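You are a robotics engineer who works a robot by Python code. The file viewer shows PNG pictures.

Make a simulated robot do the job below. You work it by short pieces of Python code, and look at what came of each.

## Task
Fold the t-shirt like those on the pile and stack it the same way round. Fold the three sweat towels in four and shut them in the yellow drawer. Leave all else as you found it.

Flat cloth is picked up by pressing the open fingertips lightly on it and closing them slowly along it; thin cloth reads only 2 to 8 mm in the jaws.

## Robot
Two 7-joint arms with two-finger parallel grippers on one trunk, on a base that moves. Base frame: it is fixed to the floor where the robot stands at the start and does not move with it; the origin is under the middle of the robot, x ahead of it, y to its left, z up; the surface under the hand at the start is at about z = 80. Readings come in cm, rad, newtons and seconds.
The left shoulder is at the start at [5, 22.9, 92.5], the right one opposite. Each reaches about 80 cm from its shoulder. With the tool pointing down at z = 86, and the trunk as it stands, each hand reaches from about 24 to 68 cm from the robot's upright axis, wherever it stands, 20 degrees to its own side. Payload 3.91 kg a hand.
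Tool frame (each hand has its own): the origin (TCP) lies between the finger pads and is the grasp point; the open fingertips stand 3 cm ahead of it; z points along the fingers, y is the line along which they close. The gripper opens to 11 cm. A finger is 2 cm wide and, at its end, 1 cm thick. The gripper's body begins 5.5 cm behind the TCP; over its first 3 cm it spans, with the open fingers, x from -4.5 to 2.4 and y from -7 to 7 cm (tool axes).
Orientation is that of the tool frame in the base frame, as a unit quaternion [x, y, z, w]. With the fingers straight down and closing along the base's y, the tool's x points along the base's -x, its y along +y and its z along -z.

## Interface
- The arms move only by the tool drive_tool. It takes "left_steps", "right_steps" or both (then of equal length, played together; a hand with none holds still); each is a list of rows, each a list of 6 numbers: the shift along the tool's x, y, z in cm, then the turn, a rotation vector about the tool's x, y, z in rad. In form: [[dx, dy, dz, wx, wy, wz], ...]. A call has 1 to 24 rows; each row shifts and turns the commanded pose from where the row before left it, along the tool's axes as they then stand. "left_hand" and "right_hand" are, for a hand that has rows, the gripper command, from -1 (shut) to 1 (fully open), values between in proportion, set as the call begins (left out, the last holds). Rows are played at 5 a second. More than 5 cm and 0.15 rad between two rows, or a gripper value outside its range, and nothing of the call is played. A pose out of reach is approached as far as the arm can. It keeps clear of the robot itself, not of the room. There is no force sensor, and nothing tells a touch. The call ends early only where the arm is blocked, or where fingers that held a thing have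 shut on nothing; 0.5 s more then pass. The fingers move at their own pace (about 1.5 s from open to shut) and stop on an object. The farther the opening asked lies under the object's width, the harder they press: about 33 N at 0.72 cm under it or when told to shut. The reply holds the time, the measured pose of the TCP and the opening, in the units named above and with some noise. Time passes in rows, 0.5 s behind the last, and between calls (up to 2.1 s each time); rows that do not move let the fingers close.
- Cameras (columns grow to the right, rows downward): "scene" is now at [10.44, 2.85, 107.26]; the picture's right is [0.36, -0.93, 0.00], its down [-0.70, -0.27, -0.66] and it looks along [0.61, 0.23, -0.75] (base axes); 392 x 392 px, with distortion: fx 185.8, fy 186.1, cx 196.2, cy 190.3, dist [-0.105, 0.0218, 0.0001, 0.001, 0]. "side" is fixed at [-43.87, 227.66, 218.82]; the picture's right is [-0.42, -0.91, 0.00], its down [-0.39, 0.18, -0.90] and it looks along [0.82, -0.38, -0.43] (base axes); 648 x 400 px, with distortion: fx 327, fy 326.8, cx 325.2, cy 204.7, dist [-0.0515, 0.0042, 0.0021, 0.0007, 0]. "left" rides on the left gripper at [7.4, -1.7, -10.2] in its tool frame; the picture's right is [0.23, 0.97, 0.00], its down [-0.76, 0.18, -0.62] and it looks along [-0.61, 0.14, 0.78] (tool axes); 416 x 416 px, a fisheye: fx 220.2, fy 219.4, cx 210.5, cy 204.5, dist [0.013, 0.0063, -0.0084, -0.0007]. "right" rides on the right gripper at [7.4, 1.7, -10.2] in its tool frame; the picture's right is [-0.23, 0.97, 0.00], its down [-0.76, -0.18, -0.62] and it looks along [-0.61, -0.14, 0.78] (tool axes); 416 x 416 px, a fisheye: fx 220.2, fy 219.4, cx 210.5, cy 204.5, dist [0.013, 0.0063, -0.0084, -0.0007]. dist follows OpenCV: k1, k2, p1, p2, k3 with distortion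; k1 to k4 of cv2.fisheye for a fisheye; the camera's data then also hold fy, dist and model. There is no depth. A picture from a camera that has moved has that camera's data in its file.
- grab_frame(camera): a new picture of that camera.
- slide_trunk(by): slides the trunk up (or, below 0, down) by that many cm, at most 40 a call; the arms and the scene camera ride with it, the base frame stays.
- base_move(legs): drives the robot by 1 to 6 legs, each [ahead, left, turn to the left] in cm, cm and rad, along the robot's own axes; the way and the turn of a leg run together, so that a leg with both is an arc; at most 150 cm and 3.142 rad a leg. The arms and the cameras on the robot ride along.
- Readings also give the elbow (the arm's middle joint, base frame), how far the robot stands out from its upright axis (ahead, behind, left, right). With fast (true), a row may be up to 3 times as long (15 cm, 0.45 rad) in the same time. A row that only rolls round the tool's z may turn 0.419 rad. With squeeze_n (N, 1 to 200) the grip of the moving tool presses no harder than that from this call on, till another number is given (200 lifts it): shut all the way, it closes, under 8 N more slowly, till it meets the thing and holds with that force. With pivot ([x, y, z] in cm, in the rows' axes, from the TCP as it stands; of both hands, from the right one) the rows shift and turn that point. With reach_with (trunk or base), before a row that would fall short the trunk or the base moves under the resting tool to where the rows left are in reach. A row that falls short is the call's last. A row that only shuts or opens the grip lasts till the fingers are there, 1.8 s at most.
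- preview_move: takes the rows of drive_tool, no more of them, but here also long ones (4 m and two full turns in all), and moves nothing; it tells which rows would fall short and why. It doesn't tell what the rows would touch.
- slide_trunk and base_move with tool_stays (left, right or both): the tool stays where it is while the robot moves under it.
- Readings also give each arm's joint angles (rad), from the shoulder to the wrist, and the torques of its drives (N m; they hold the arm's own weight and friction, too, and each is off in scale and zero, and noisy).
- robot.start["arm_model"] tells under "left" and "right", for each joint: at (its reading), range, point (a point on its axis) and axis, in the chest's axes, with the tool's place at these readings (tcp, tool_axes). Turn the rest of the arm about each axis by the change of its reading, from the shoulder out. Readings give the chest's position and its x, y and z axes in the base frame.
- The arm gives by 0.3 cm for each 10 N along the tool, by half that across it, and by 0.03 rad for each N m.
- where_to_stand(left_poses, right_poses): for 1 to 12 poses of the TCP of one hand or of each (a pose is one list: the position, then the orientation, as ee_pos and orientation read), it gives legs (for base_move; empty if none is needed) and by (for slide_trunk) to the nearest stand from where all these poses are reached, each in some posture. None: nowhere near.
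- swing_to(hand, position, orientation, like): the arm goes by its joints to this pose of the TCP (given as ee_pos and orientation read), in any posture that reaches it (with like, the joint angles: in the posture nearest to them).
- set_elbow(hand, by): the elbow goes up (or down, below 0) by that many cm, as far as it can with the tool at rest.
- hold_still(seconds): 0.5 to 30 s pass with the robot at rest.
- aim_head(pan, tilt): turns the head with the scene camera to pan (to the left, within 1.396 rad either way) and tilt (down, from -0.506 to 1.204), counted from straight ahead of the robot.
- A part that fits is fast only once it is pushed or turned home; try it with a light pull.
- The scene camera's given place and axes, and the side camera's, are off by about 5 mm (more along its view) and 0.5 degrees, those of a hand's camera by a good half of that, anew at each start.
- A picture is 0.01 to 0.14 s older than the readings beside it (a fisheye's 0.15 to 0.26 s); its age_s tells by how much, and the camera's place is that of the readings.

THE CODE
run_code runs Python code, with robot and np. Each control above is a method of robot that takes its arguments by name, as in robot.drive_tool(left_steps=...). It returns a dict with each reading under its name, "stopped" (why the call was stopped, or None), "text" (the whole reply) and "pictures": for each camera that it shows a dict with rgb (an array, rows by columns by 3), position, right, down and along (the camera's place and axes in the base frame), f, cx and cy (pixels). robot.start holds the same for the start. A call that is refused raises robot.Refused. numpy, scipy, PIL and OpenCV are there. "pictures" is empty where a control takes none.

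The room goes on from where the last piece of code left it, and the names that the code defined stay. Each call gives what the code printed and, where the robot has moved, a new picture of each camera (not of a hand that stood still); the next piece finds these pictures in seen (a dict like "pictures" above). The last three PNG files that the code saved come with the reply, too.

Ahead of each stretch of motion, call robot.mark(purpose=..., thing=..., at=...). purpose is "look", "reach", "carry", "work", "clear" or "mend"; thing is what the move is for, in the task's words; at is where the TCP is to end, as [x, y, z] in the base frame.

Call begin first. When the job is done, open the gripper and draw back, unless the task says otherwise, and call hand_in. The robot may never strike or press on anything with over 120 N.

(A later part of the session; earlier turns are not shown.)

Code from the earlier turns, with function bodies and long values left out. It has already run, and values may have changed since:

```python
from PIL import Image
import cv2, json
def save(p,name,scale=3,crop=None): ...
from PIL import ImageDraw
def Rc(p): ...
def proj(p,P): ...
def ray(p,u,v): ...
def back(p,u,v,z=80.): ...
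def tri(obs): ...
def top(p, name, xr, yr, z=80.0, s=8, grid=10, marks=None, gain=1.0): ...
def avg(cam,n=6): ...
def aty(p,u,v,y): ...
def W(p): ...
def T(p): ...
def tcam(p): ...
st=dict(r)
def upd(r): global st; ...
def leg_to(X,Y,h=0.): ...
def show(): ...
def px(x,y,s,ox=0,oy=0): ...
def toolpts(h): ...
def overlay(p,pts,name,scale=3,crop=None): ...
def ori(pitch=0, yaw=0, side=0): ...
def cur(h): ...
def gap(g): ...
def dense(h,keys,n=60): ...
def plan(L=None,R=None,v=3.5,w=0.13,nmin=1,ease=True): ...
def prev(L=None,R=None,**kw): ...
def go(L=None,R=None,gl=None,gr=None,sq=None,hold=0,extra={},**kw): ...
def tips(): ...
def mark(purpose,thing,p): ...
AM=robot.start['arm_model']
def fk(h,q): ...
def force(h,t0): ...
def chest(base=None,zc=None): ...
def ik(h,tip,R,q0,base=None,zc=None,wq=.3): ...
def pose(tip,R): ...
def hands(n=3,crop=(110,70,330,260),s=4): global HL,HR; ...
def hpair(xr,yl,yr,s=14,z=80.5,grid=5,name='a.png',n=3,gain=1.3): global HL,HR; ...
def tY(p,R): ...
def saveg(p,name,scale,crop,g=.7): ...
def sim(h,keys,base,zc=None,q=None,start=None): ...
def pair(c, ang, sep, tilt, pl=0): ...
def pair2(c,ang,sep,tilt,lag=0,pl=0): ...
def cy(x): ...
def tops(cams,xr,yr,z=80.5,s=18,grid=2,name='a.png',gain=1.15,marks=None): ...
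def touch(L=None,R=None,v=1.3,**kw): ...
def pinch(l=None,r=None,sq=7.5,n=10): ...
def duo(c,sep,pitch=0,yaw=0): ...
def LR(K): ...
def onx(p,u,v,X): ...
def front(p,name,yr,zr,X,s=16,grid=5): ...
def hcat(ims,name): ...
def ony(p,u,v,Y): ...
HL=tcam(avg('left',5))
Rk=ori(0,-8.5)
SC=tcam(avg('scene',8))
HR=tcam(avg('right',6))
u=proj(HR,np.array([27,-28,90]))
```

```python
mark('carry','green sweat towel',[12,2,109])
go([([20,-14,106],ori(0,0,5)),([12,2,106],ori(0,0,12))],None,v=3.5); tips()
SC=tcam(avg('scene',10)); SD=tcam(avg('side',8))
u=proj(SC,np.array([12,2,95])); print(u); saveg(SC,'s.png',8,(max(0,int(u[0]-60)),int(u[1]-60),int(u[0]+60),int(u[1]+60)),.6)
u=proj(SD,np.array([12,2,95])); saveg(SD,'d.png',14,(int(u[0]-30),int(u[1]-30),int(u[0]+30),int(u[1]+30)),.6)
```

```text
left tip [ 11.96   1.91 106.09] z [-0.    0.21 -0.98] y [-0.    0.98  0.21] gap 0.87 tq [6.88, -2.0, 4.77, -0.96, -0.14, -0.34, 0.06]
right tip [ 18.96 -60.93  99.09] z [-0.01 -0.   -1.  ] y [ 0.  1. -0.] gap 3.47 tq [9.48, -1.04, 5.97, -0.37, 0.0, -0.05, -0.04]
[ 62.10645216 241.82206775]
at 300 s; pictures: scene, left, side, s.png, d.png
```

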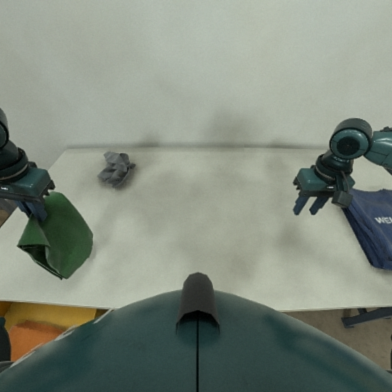

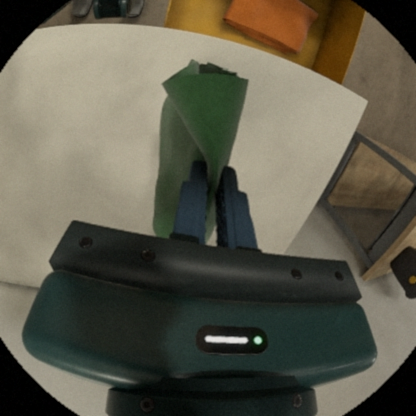

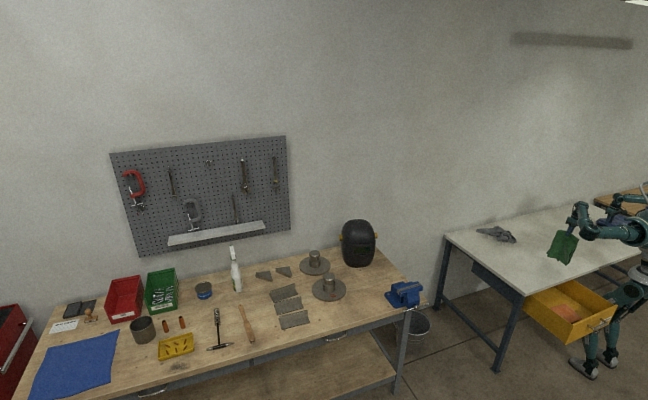

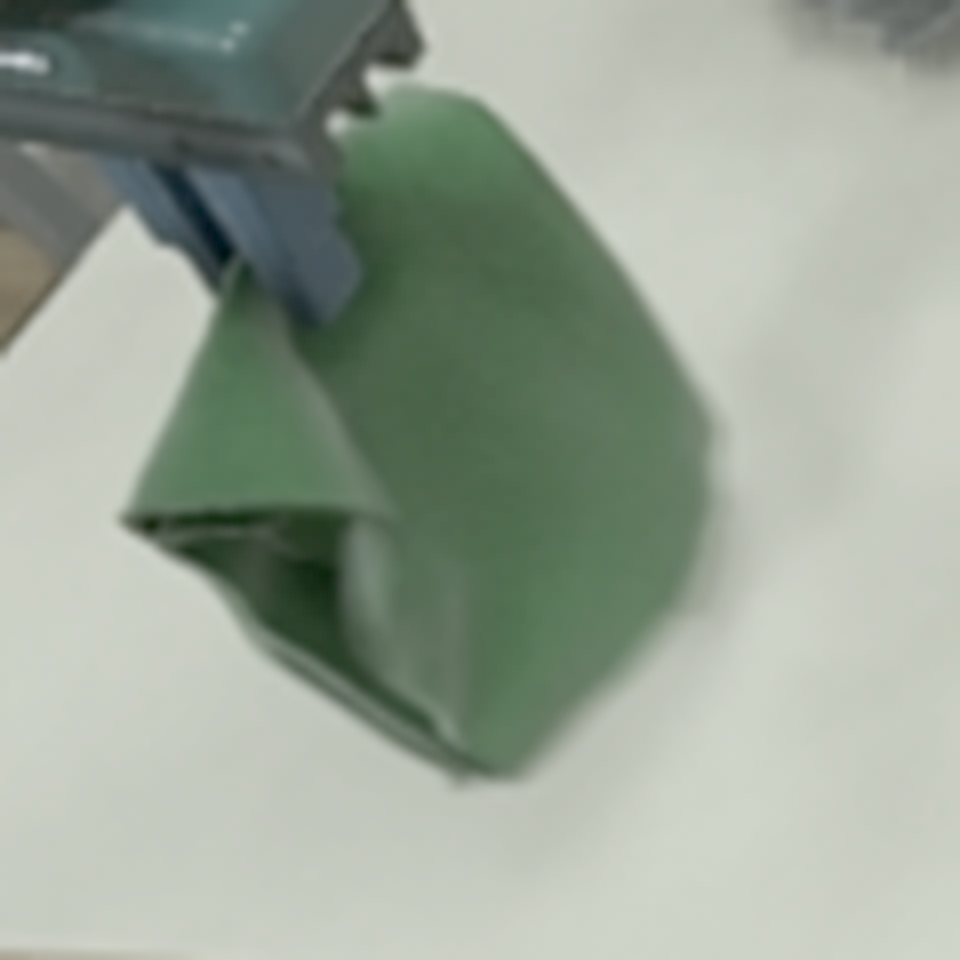

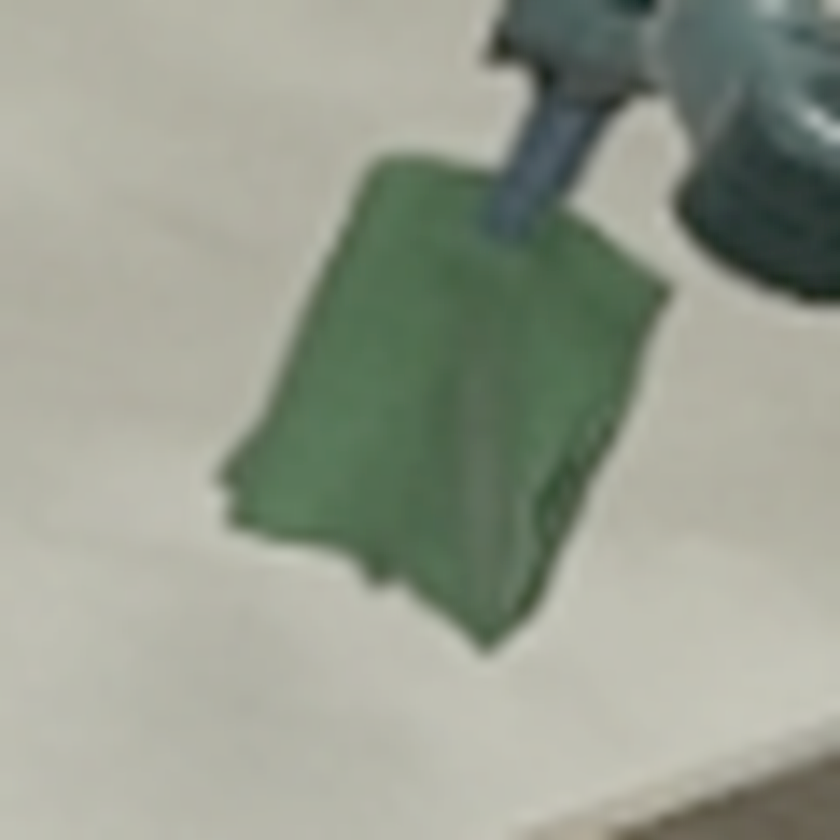

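```python
HL=tcam(avg('left',8)); saveg(HL,'l.png',8,(140,45,270,175),.55)
def elev(p,name,Y,xr,zr,s=25):
    H=int((zr[1]-zr[0])*s); Wd=int((xr[1]-xr[0])*s)
    Z=zr[1]-(np.arange(H)+.5)/s; X=xr[0]+(np.arange(Wd)+.5)/s
    P=np.stack([np.repeat(X[None],H,0),np.full((H,Wd),Y),np.repeat(Z[:,None],Wd,1)],-1)
    uv=proj(p,P).astype(np.float32); im=cv2.remap(p['rgb'],uv[...,0],uv[...,1],cv2.INTER_CUBIC)
    I=Image.fromarray((255*(im/255.)**.6).astype(np.uint8)); D=ImageDraw.Draw(I,'RGBA')
    for x in range(int(xr[0]),int(xr[1])+1,2): D.line([((x-xr[0])*s,0),((x-xr[0])*s,H)],fill=(255,255,0,70)); D.text(((x-xr[0])*s+2,2),str(x),fill=(255,0,0,255))
    for z in range(int(zr[0]),int(zr[1])+1,2): D.line([(0,(zr[1]-z)*s),(Wd,(zr[1]-z)*s)],fill=(255,255,0,70)); D.text((2,(zr[1]-z)*s),str(z),fill=(255,0,0,255))
    return I
a=elev(SC,None,2.5,(-2,28),(80,112)); b=elev(SD,None,4,(-2,28),(80,112))
I=Image.new('RGB',(a.width*2,a.height)); I.paste(a,(0,0)); I.paste(b,(a.width,0)); I.save('a.png')
```

```text
at 300 s; pictures: l.png, a.png
```

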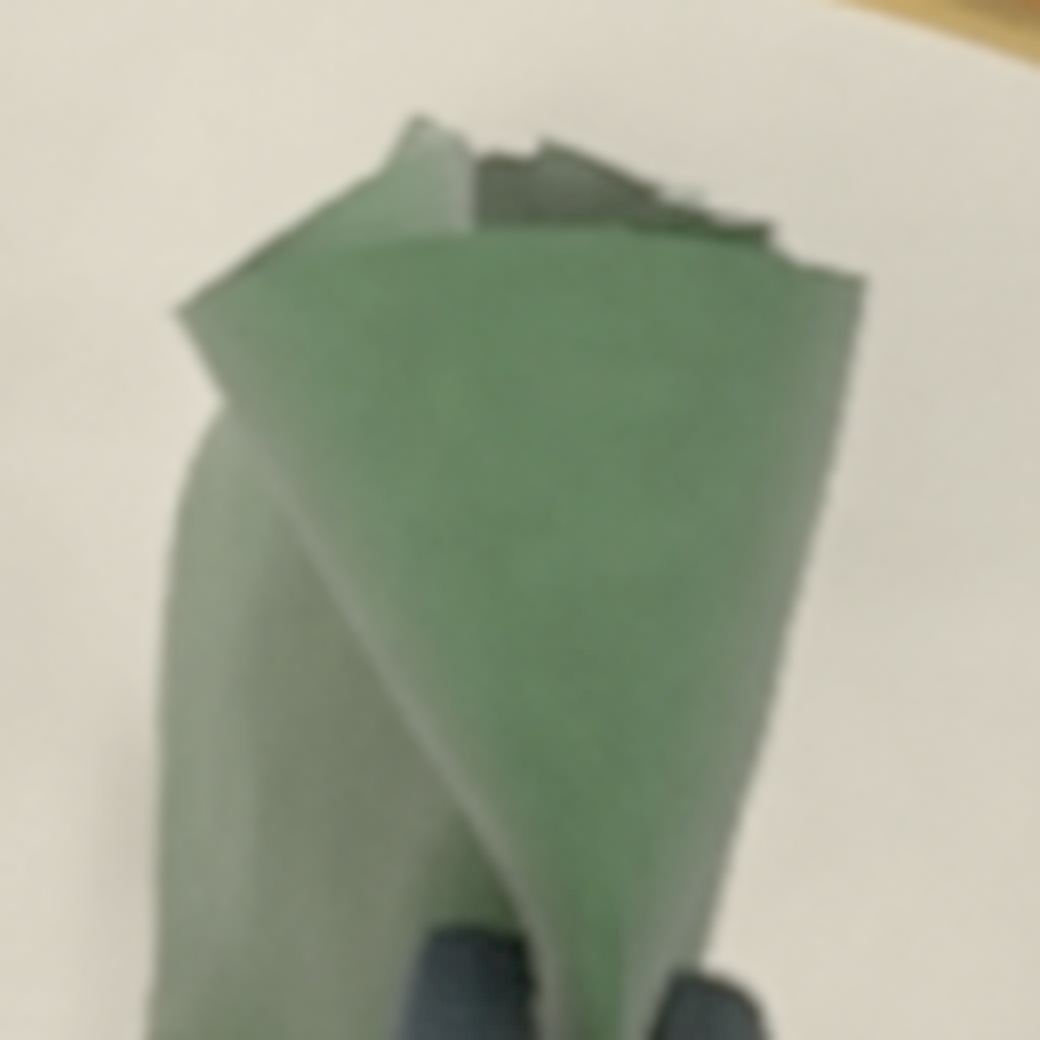

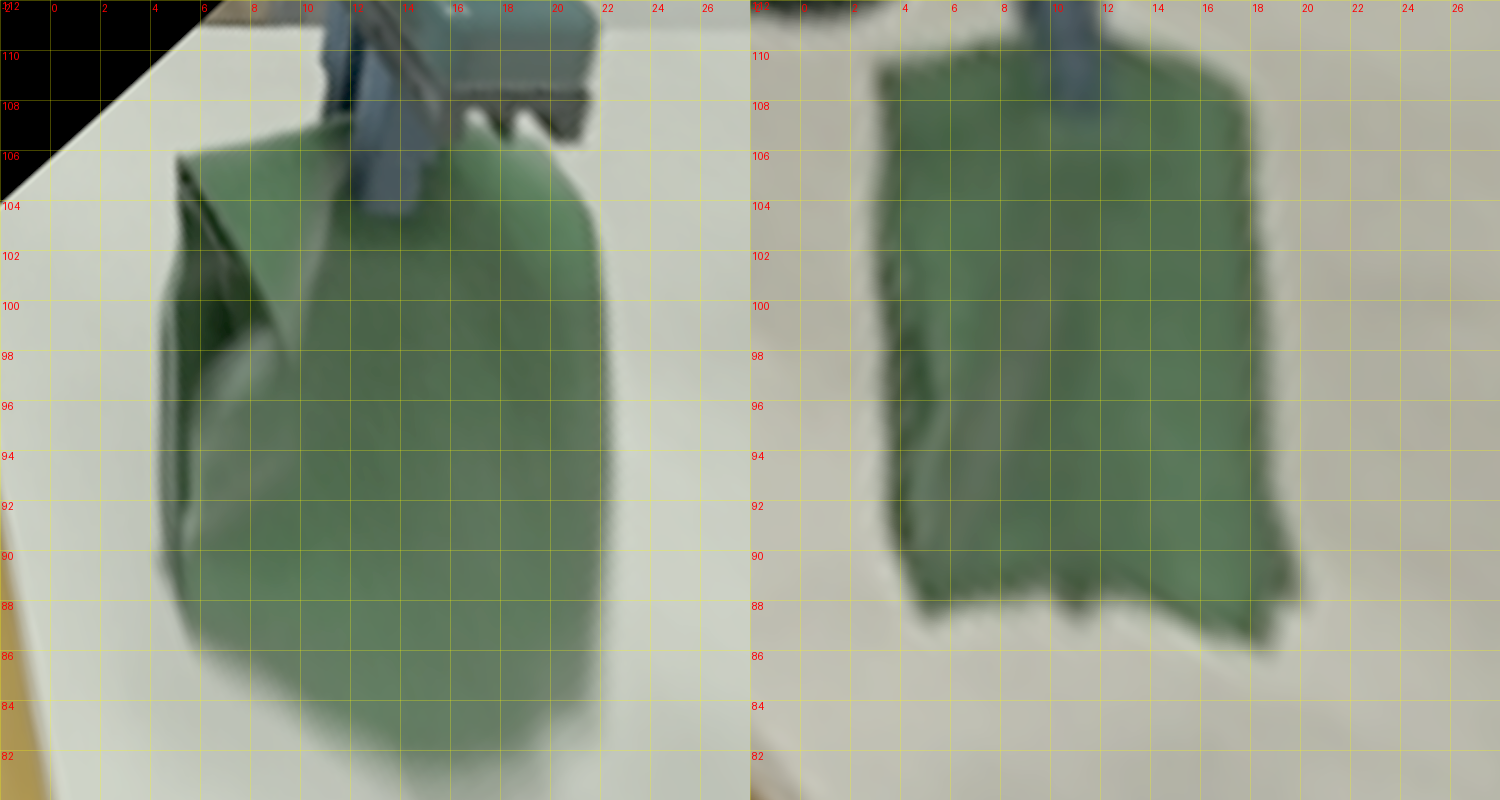

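```python
a=elev(HR,None,-29,(12,42),(76,100),s=30); a.save('a.png')
```

```text
at 300 s; pictures: a.png
```

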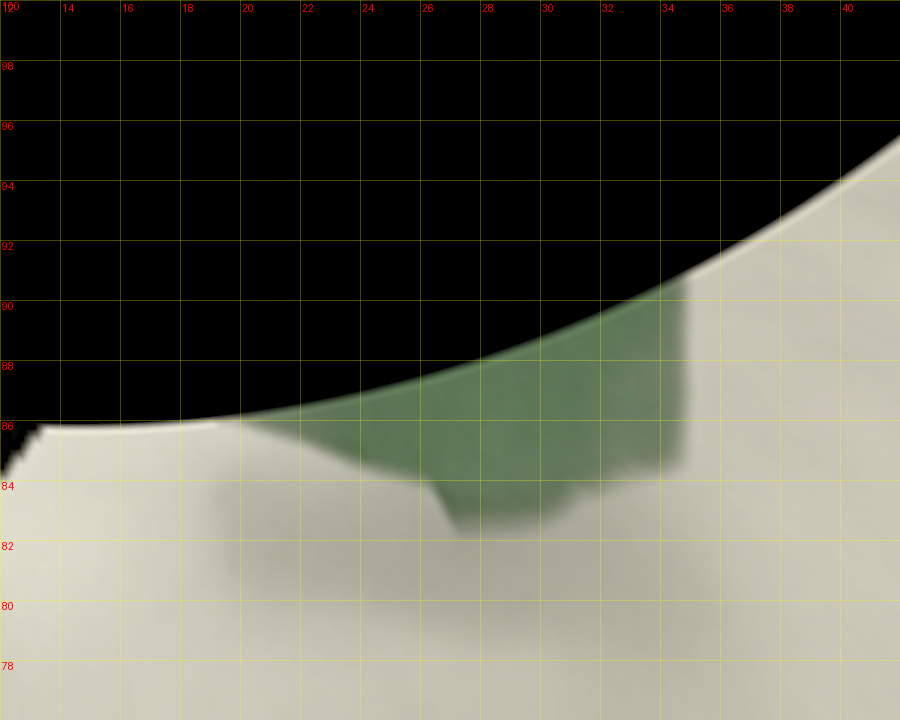

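```python
R=[([16,-40,99],ori(35,35)),([10,-11,96],ori(72,70))]
r=prev(None,R)
print(st['left_elbow'],T(st['left_elbow']), [k for k in st if 'stand' in k or 'out' in k])
```

```text
16 rows; every row is in reach
[36.2, 20.0, 123.79] [ -7.88293845  19.4963915  123.79      ] ['stands out', "left joints allow a turn about the tool's z of", "right joints allow a turn about the tool's z of", 'right hand out of reach, approached as far as the arm can']
at 300 s; pictures: scene, side
```

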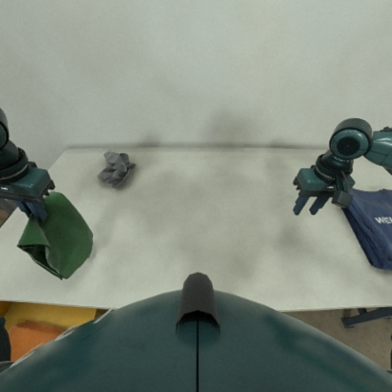

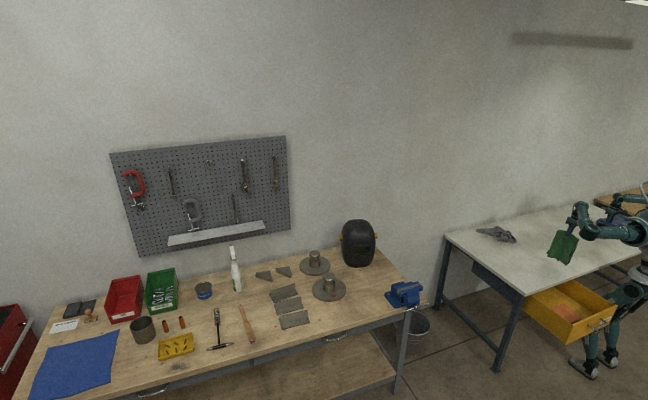

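```python
try: sim('right',[(np.array(a,float),b) for a,b in R],(-21.6,-33.3,0))
except Exception as e: print(e)
```

```text
  right [ 16. -40.  99.] [ 1.42  0.81 -1.64  2.45  0.82 -1.24  1.14] 0.0 0.0 elb [  6. -77. 118.]
  right [ 10. -11.  96.] [ 0.91  0.2  -1.68  1.96 -0.09 -0.65  1.06] 0.0 0.0 elb [  8. -60. 103.]
at 300 s; pictures: none, as the robot has not moved
```

```python
mark('look','green sweat towel',[9,-13.7,97])
go(None,R,gr=8,v=4.2); tips()
HR=tcam(avg('right',8)); print(HR['position'])
I=Image.fromarray((255*(HR['rgb']/255.)**.6).astype(np.uint8)).rotate(180).crop((70,130,350,380)).resize((1120,1000),Image.LANCZOS); I.save('r.png')
```

```text
left tip [ 11.98   1.88 106.09] z [-0.    0.21 -0.98] y [-0.    0.98  0.21] gap 0.87 tq [7.29, -1.2, 4.8, -0.78, -0.17, -0.26, 0.03]
right tip [  9.94 -11.01  96.11] z [ 0.32  0.9  -0.3 ] y [-0.94  0.34 -0.  ] gap 7.96 tq [10.08, -1.42, 5.26, 3.8, -0.46, 0.29, -0.03]
[  3.38650421 -24.42295005  93.26      ]
at 304 s; pictures: scene, right, side, r.png
```

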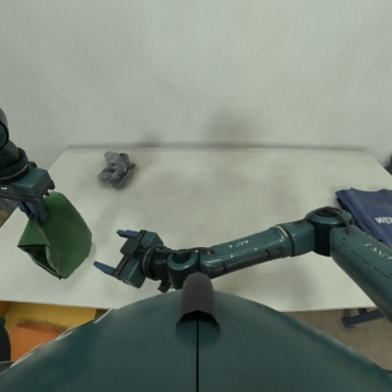

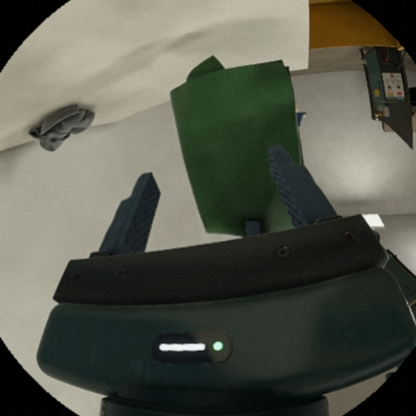

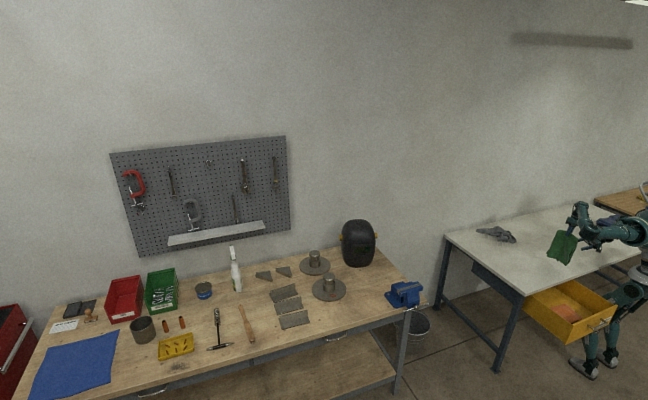

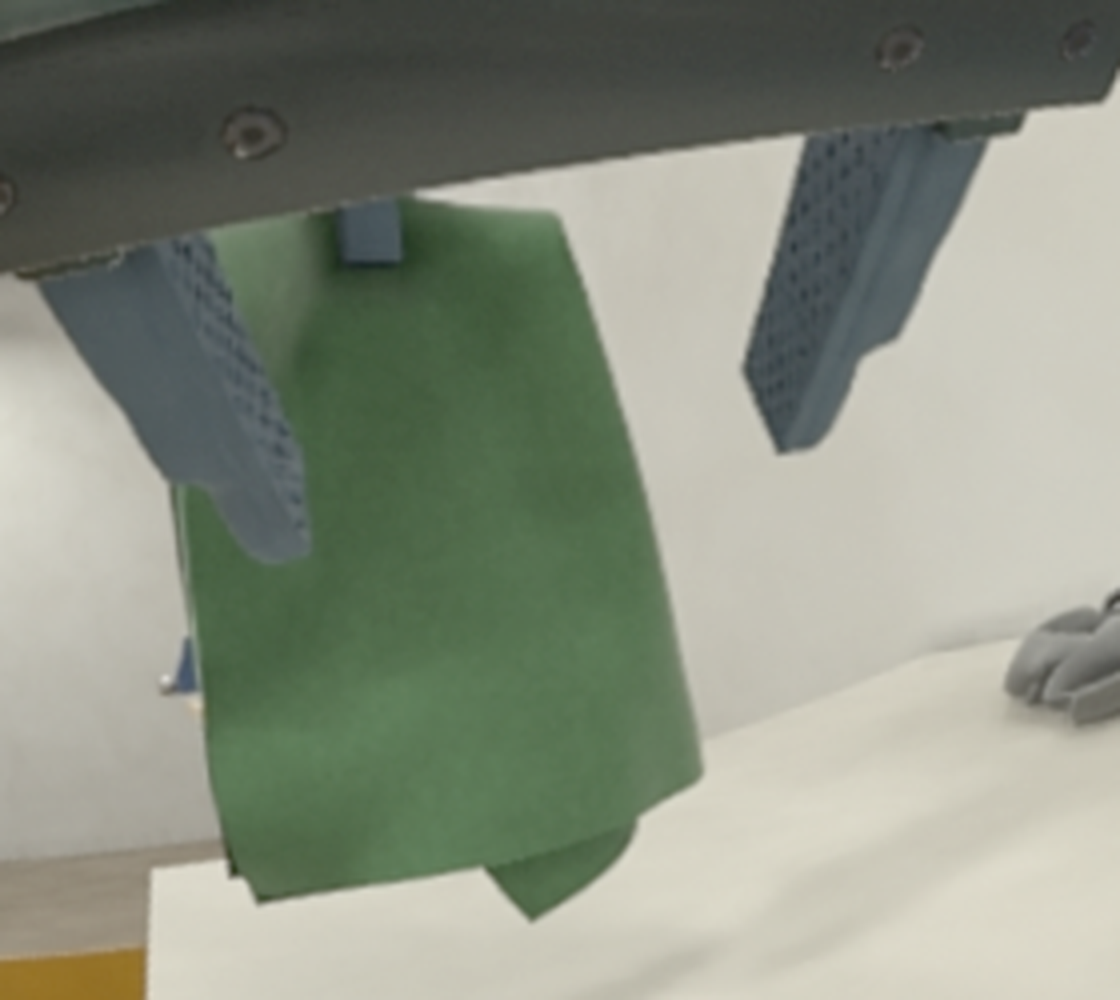

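```python
u=proj(SD,np.array([12,2,95])); o=np.array([int(u[0]-30),int(u[1]-30)])
def rr(x,y): return (416-(70+x/4)-.5,416-(130+y/4)-.5)
def dd(x,y): return tuple(o+np.array([x,y])/14-.5)
off=np.array(dd(505,243))-proj(SD,cur('left')[0]+[0,1,0.2]); print('side off',off)
def dc(x,y): return tuple(np.array(dd(x,y))-off)
for nm,a,b in [('tongue/mid',(535,918),(380,588)),('tongue/farL',(535,918),(228,522)),('far R',(703,775),(217,480)),('near',(258,903),(487,655)),('near2',(230,875),(487,655))]:
    print(nm,tri([(HR,*rr(*a)),(SD,*dc(*b))]))
a=elev(HR,None,2,(-2,28),(80,112)); a.save('a.png')
SD=tcam(avg('side',20)); saveg(SD,'d.png',18,(o[0]+8,o[1]+8,o[0]+56,o[1]+52),.6)
```

```text
side off [ 1.10536841 -0.24353032]
tongue/mid (array([12.72272113,  0.92983588, 84.78080896]), [array([-1.1,  1.7]), array([0.2, 0.4])])
tongue/farL (array([16.36431353,  5.92909549, 84.81686143]), [array([-9.7, 15.9]), array([1.7, 3.8])])
far R (array([20.96034935,  3.31496656, 86.87265823]), [array([-0.4,  0.9]), array([0. , 0.2])])
near (array([ 5.21485361,  4.07290987, 86.54678103]), [array([-1.6,  1.6]), array([0.3, 0.4])])
near2 (array([ 4.59930503,  5.34242519, 87.32761351]), [array([-1.5,  1.5]), array([0.3, 0.4])])
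at 304 s; pictures: a.png, d.png
```

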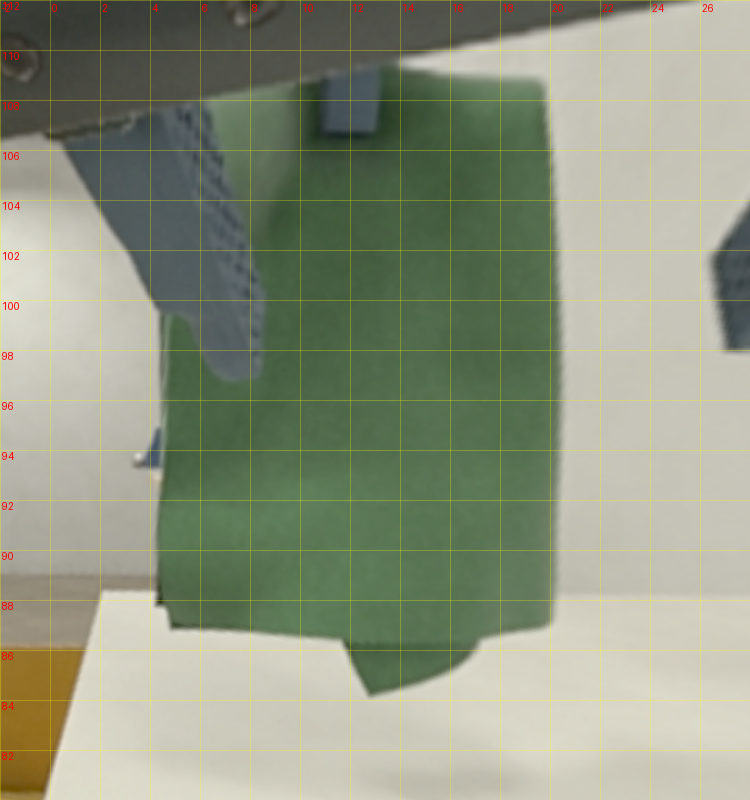

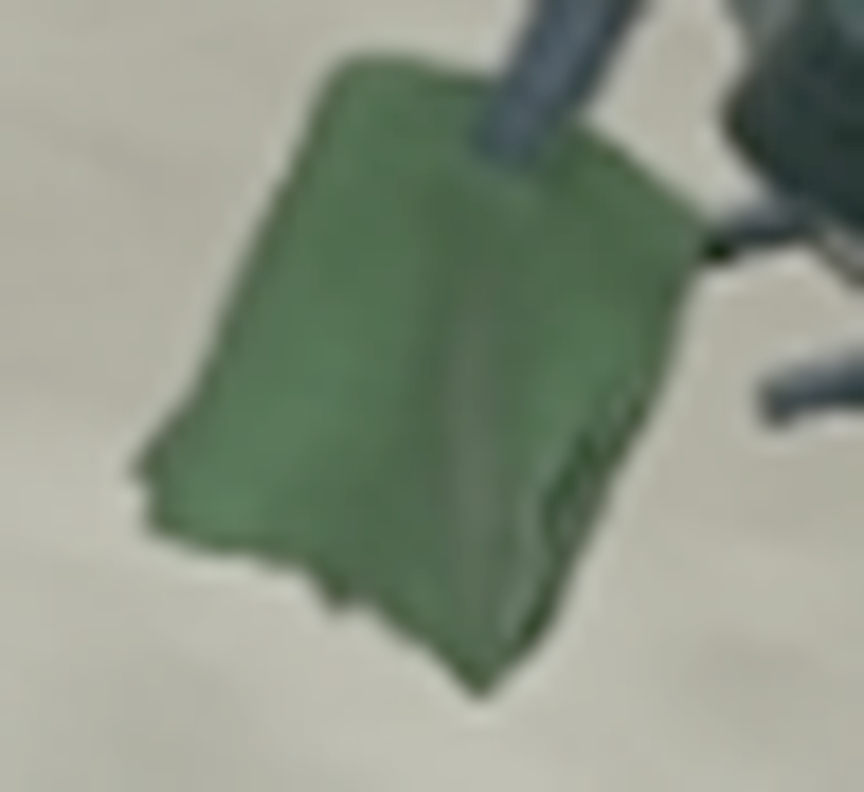

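```python
L=[([20,4,106.5],ori(38,0,5))]
r=prev(L,None)
sim('left',[(np.array(a,float),b) for a,b in L],(-21.6,-33.3,0))
def rlook(name='r.png',crop=(70,130,400,380)):
    global HR
    HR=tcam(avg('right',6))
    I=Image.fromarray((255*(HR['rgb']/255.)**.6).astype(np.uint8)).rotate(180).crop(crop); I.resize((I.width*4,I.height*4),Image.LANCZOS).save(name)
if 'every row' in r['text']:
    mark('mend','green sweat towel',[18,4,109])
    go(L,None,v=4,w=0.145); tips(); rlook()
```

```text
7 rows; every row is in reach
  left [ 20.   4. 106.] [ 1.76  1.66 -1.68  2.38  1.11 -1.2   0.77] 0.0 0.0 elb [-17.  21. 122.]
left tip [ 19.97   4.04 106.55] z [ 0.62  0.07 -0.78] y [0.   1.   0.09] gap 0.85 tq [5.03, -0.3, 5.22, -0.46, -0.37, 0.55, 0.08]
right tip [  9.96 -11.    96.1 ] z [ 0.33  0.89 -0.31] y [-0.94  0.34 -0.  ] gap 7.96 tq [9.06, -2.52, 5.09, 3.77, -0.55, 0.29, -0.01]
at 307 s; pictures: scene, left, side, r.png
```

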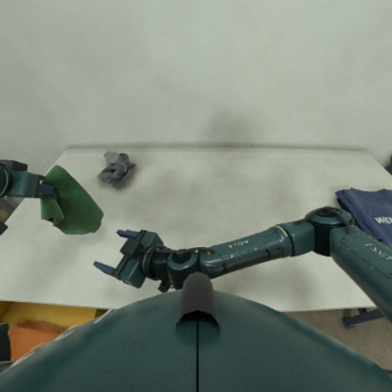

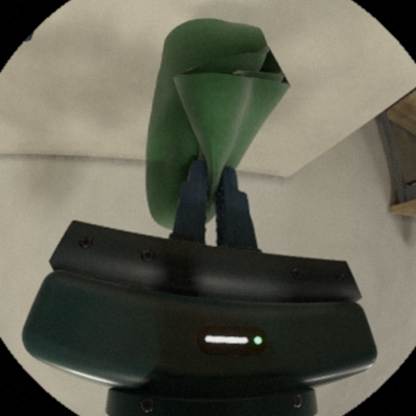

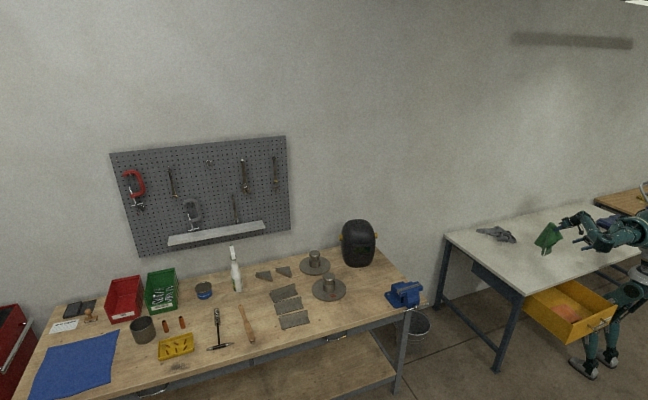

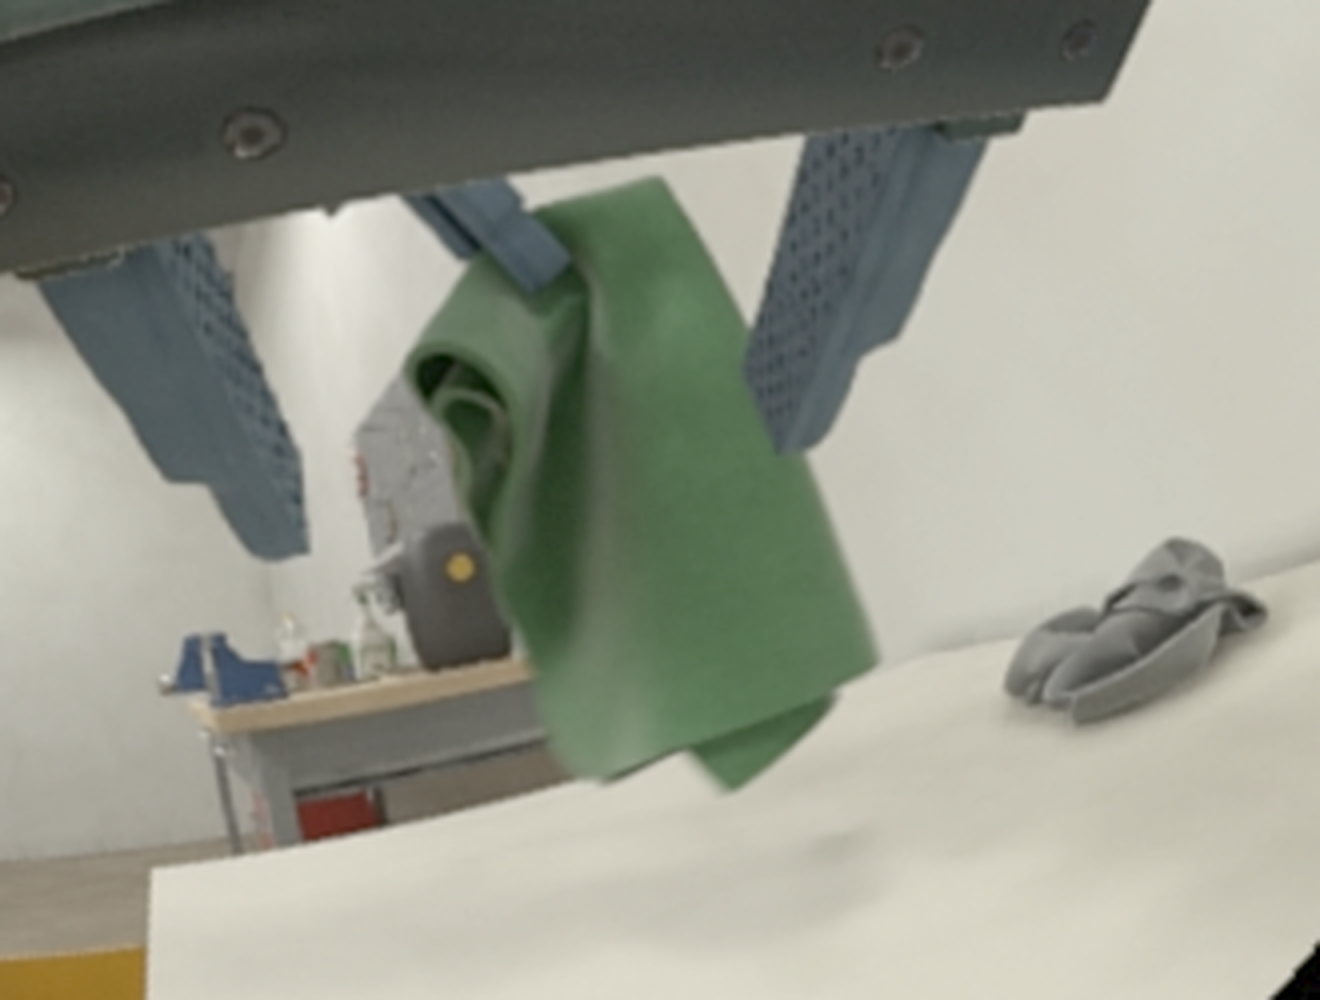

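```python
HL=tcam(avg('left',8)); saveg(HL,'l.png',7,(140,5,305,150),.5)
HR=tcam(avg('right',12)); I=Image.fromarray((255*(HR['rgb']/255.)**.55).astype(np.uint8)).rotate(180).crop((160,170,300,335)); I.resize((I.width*7,I.height*7),Image.LANCZOS).save('r.png')
SC=tcam(avg('scene',10)); saveg(SC,'s.png',11,(30,160,115,245),.55)
```

```text
at 308 s; pictures: l.png, r.png, s.png
```

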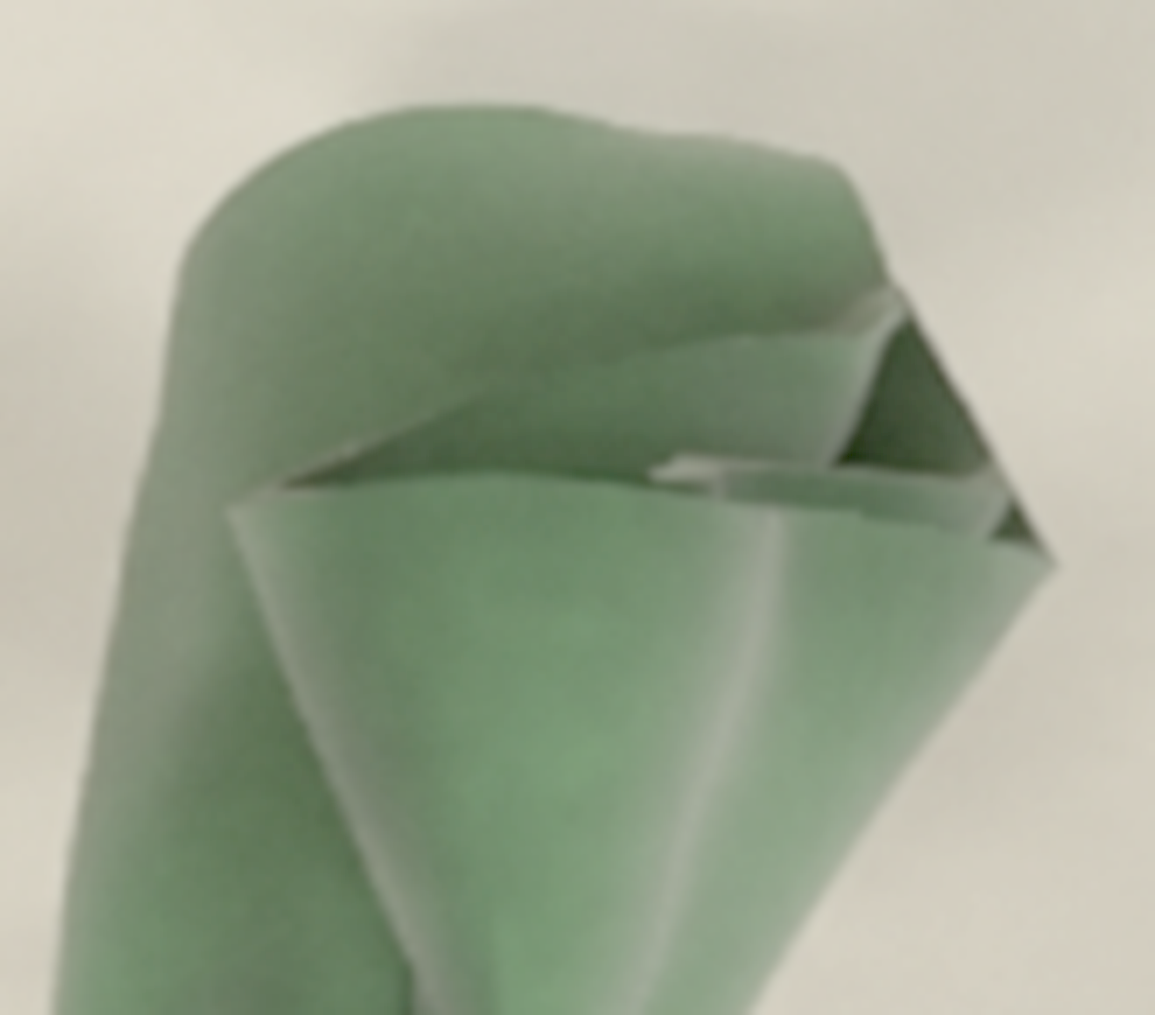

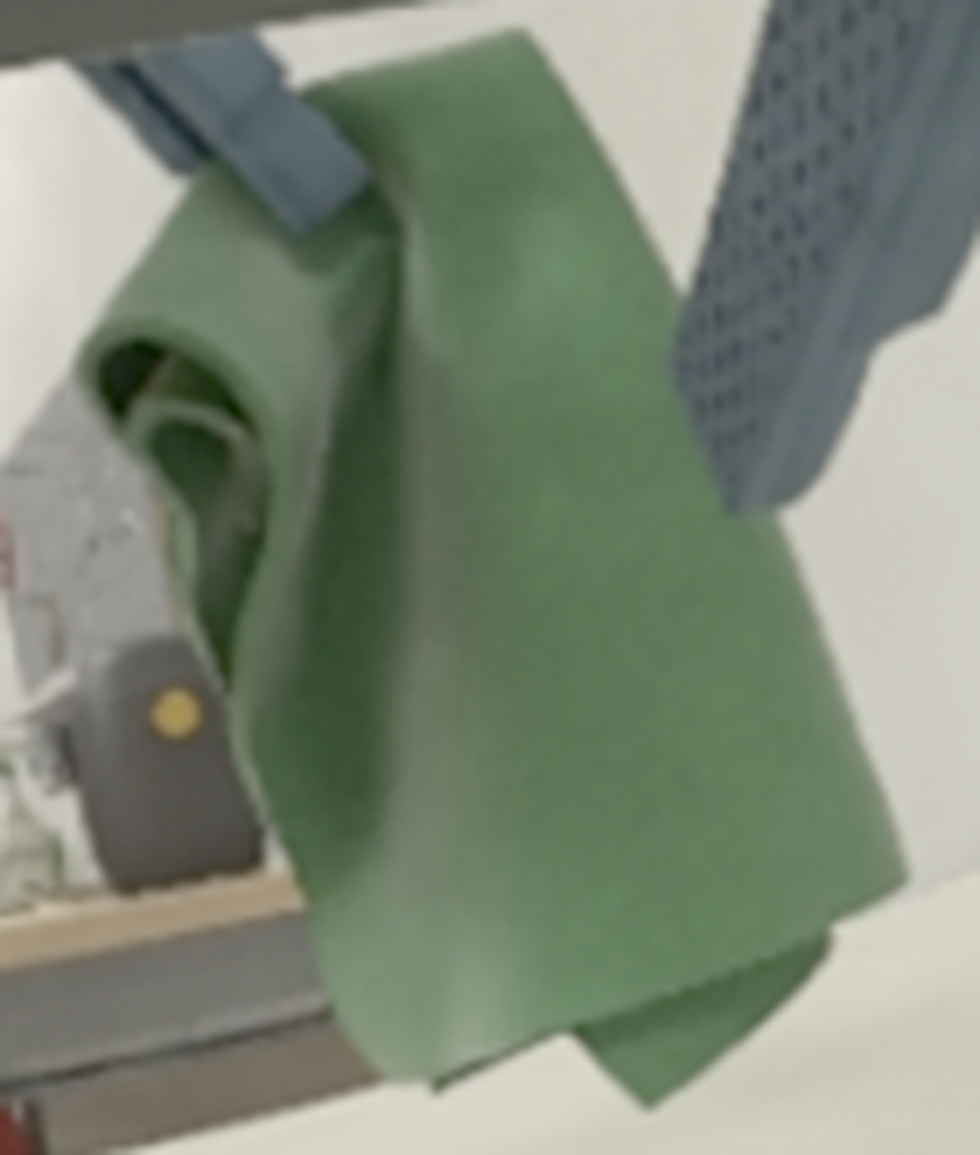

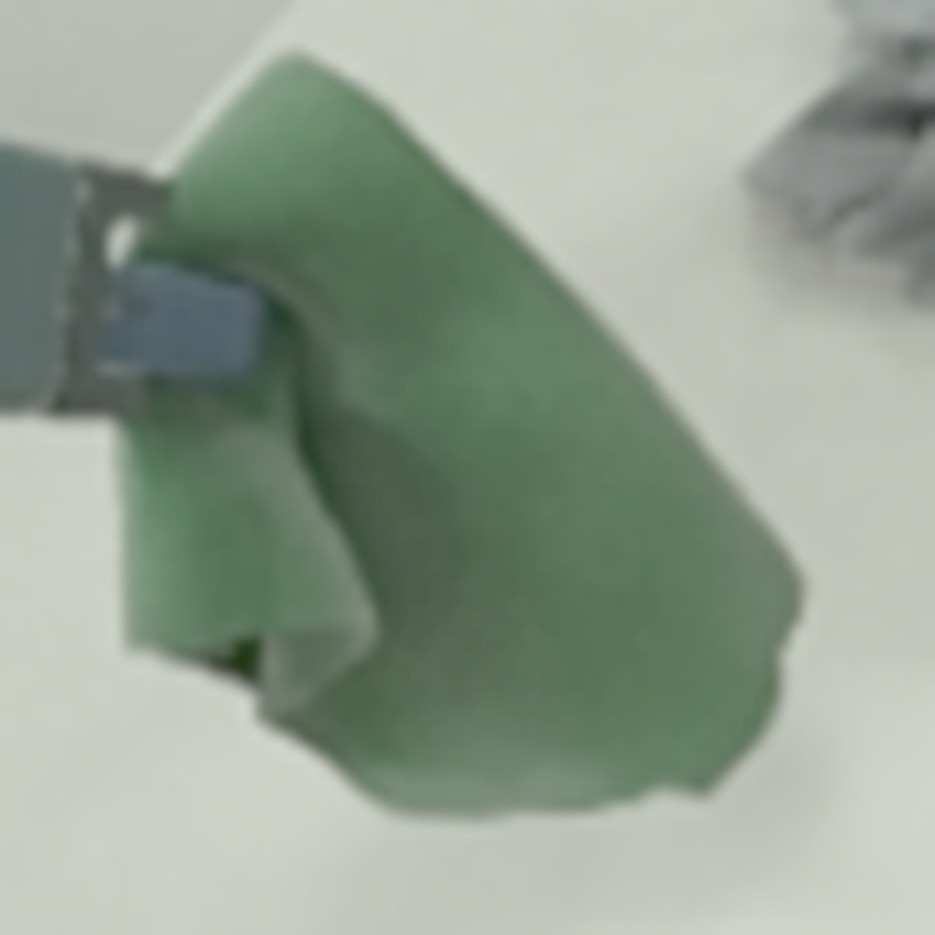

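```python
L=[([18,3,113],ori(18,35,0)),([15,2,120],ori(0,70,0))]
R=[([10,-11,96.5],ori(80,70)),([10.2,-10.5,97],ori(88,70))]
r=prev(L,R)
sim('left',[(np.array(a,float),b) for a,b in L],(-21.6,-33.3,0)); sim('right',[(np.array(a,float),b) for a,b in R],(-21.6,-33.3,0)); print(AM['left']['range'])
```

```text
12 rows; every row is in reach
  left [ 18.   3. 113.] [ 1.9   1.34 -1.5   2.14  1.53 -1.8   1.38] 0.0 0.0 elb [ -8.  19. 125.]
  left [ 15.   2. 120.] [ 2.35  1.23 -1.83  1.87  1.97 -1.95  1.91] 0.0 0.0 elb [ -7.  18. 130.]
  right [ 10. -11.  96.] [ 0.85  0.22 -1.69  1.93 -0.41 -0.55  1.28] 0.0 0.0 elb [  6. -61. 102.]
  right [ 10. -10.  97.] [ 0.65  0.23 -1.55  1.85 -0.68 -0.38  1.33] 0.0 0.0 elb [  2. -61.  98.]
[[-1.15192, 2.96706], [-0.40143, 2.56563], [-2.56563, 2.56563], [0.03491, 2.51327], [-2.86234, 2.86234], [-2.00713, 2.00713], [-3.00197, 3.00197]]
at 308 s; pictures: scene, side
```

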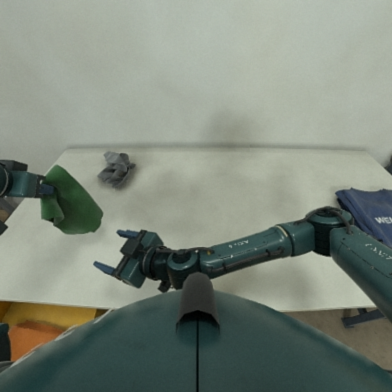

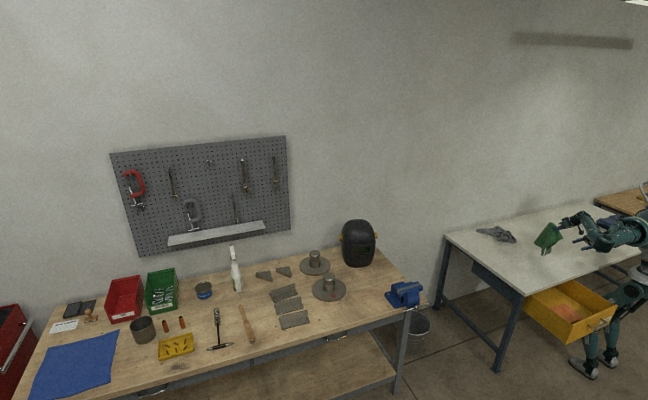

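```python
L=[([18,3.5,113],ori(18,35,0)),([15.5,3,119.5],ori(0,70,0))]
mark('mend','green sweat towel',[15.5,3,122.5])
go(L,None,v=3.5,w=0.13); tips(); rlook(crop=(90,120,330,320))
```

```text
left tip [ 15.55   3.14 119.47] z [-0.   -0.01 -1.  ] y [-0.94  0.34  0.  ] gap 0.85 tq [7.84, -4.44, 5.03, -1.26, 0.05, 0.02, 0.13]
right tip [  9.96 -11.    96.1 ] z [ 0.33  0.89 -0.31] y [-0.94  0.34 -0.  ] gap 7.96 tq [8.65, -2.82, 5.06, 3.47, -0.53, 0.31, -0.06]
at 312 s; pictures: scene, left, side, r.png
```

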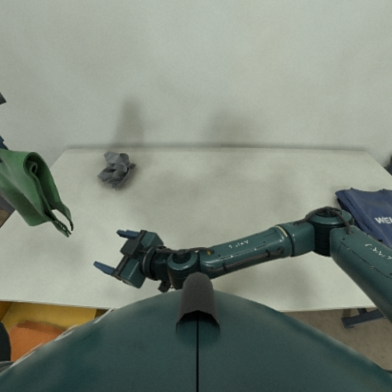

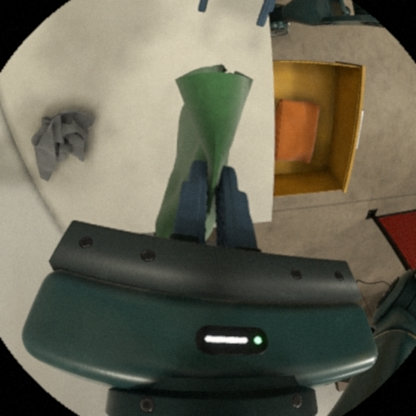

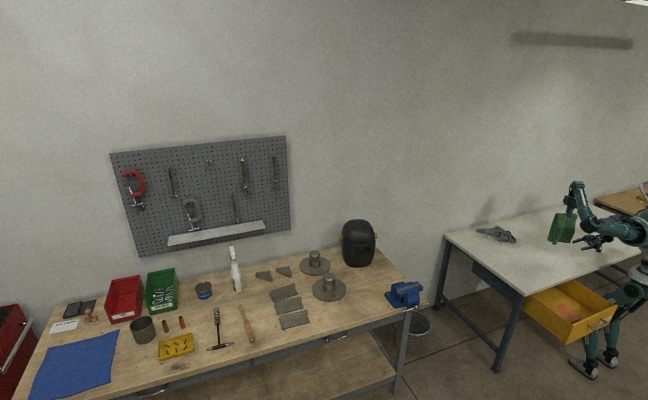

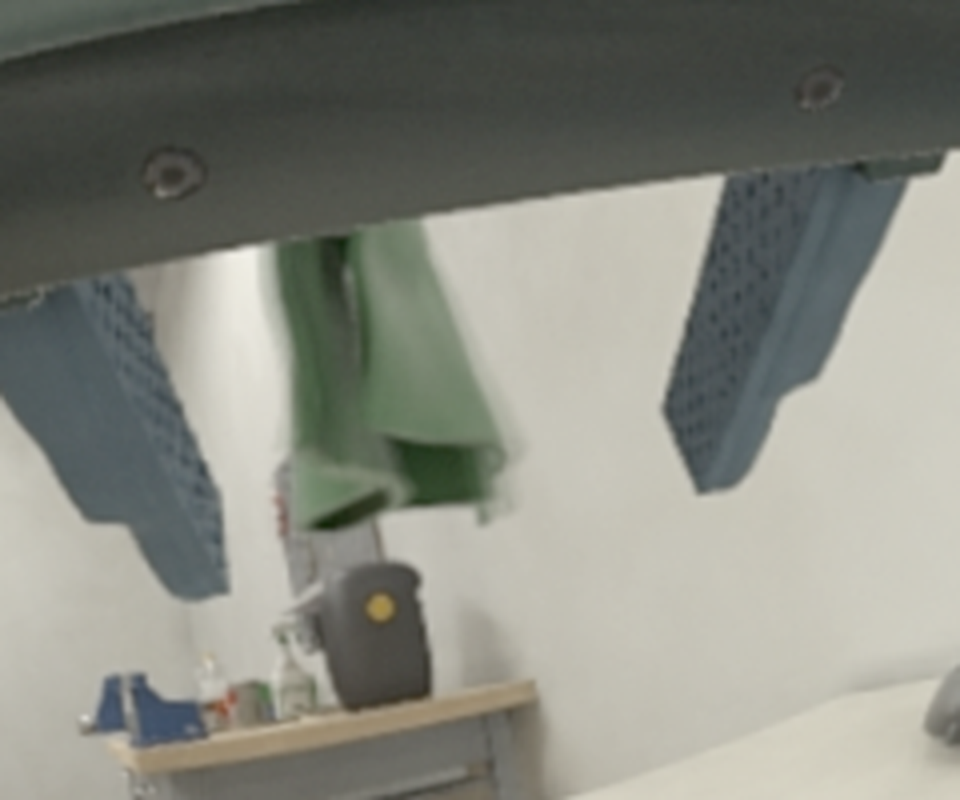

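```python
HR=tcam(avg('right',10)); I=Image.fromarray((255*(HR['rgb']/255.)**.5).astype(np.uint8)).rotate(180).crop((145,170,235,260)); I.resize((I.width*12,I.height*12),Image.LANCZOS).save('r.png')
SC=tcam(avg('scene',10)); saveg(SC,'s.png',10,(0,145,95,250),.55)
```

```text
at 313 s; pictures: r.png, s.png
```

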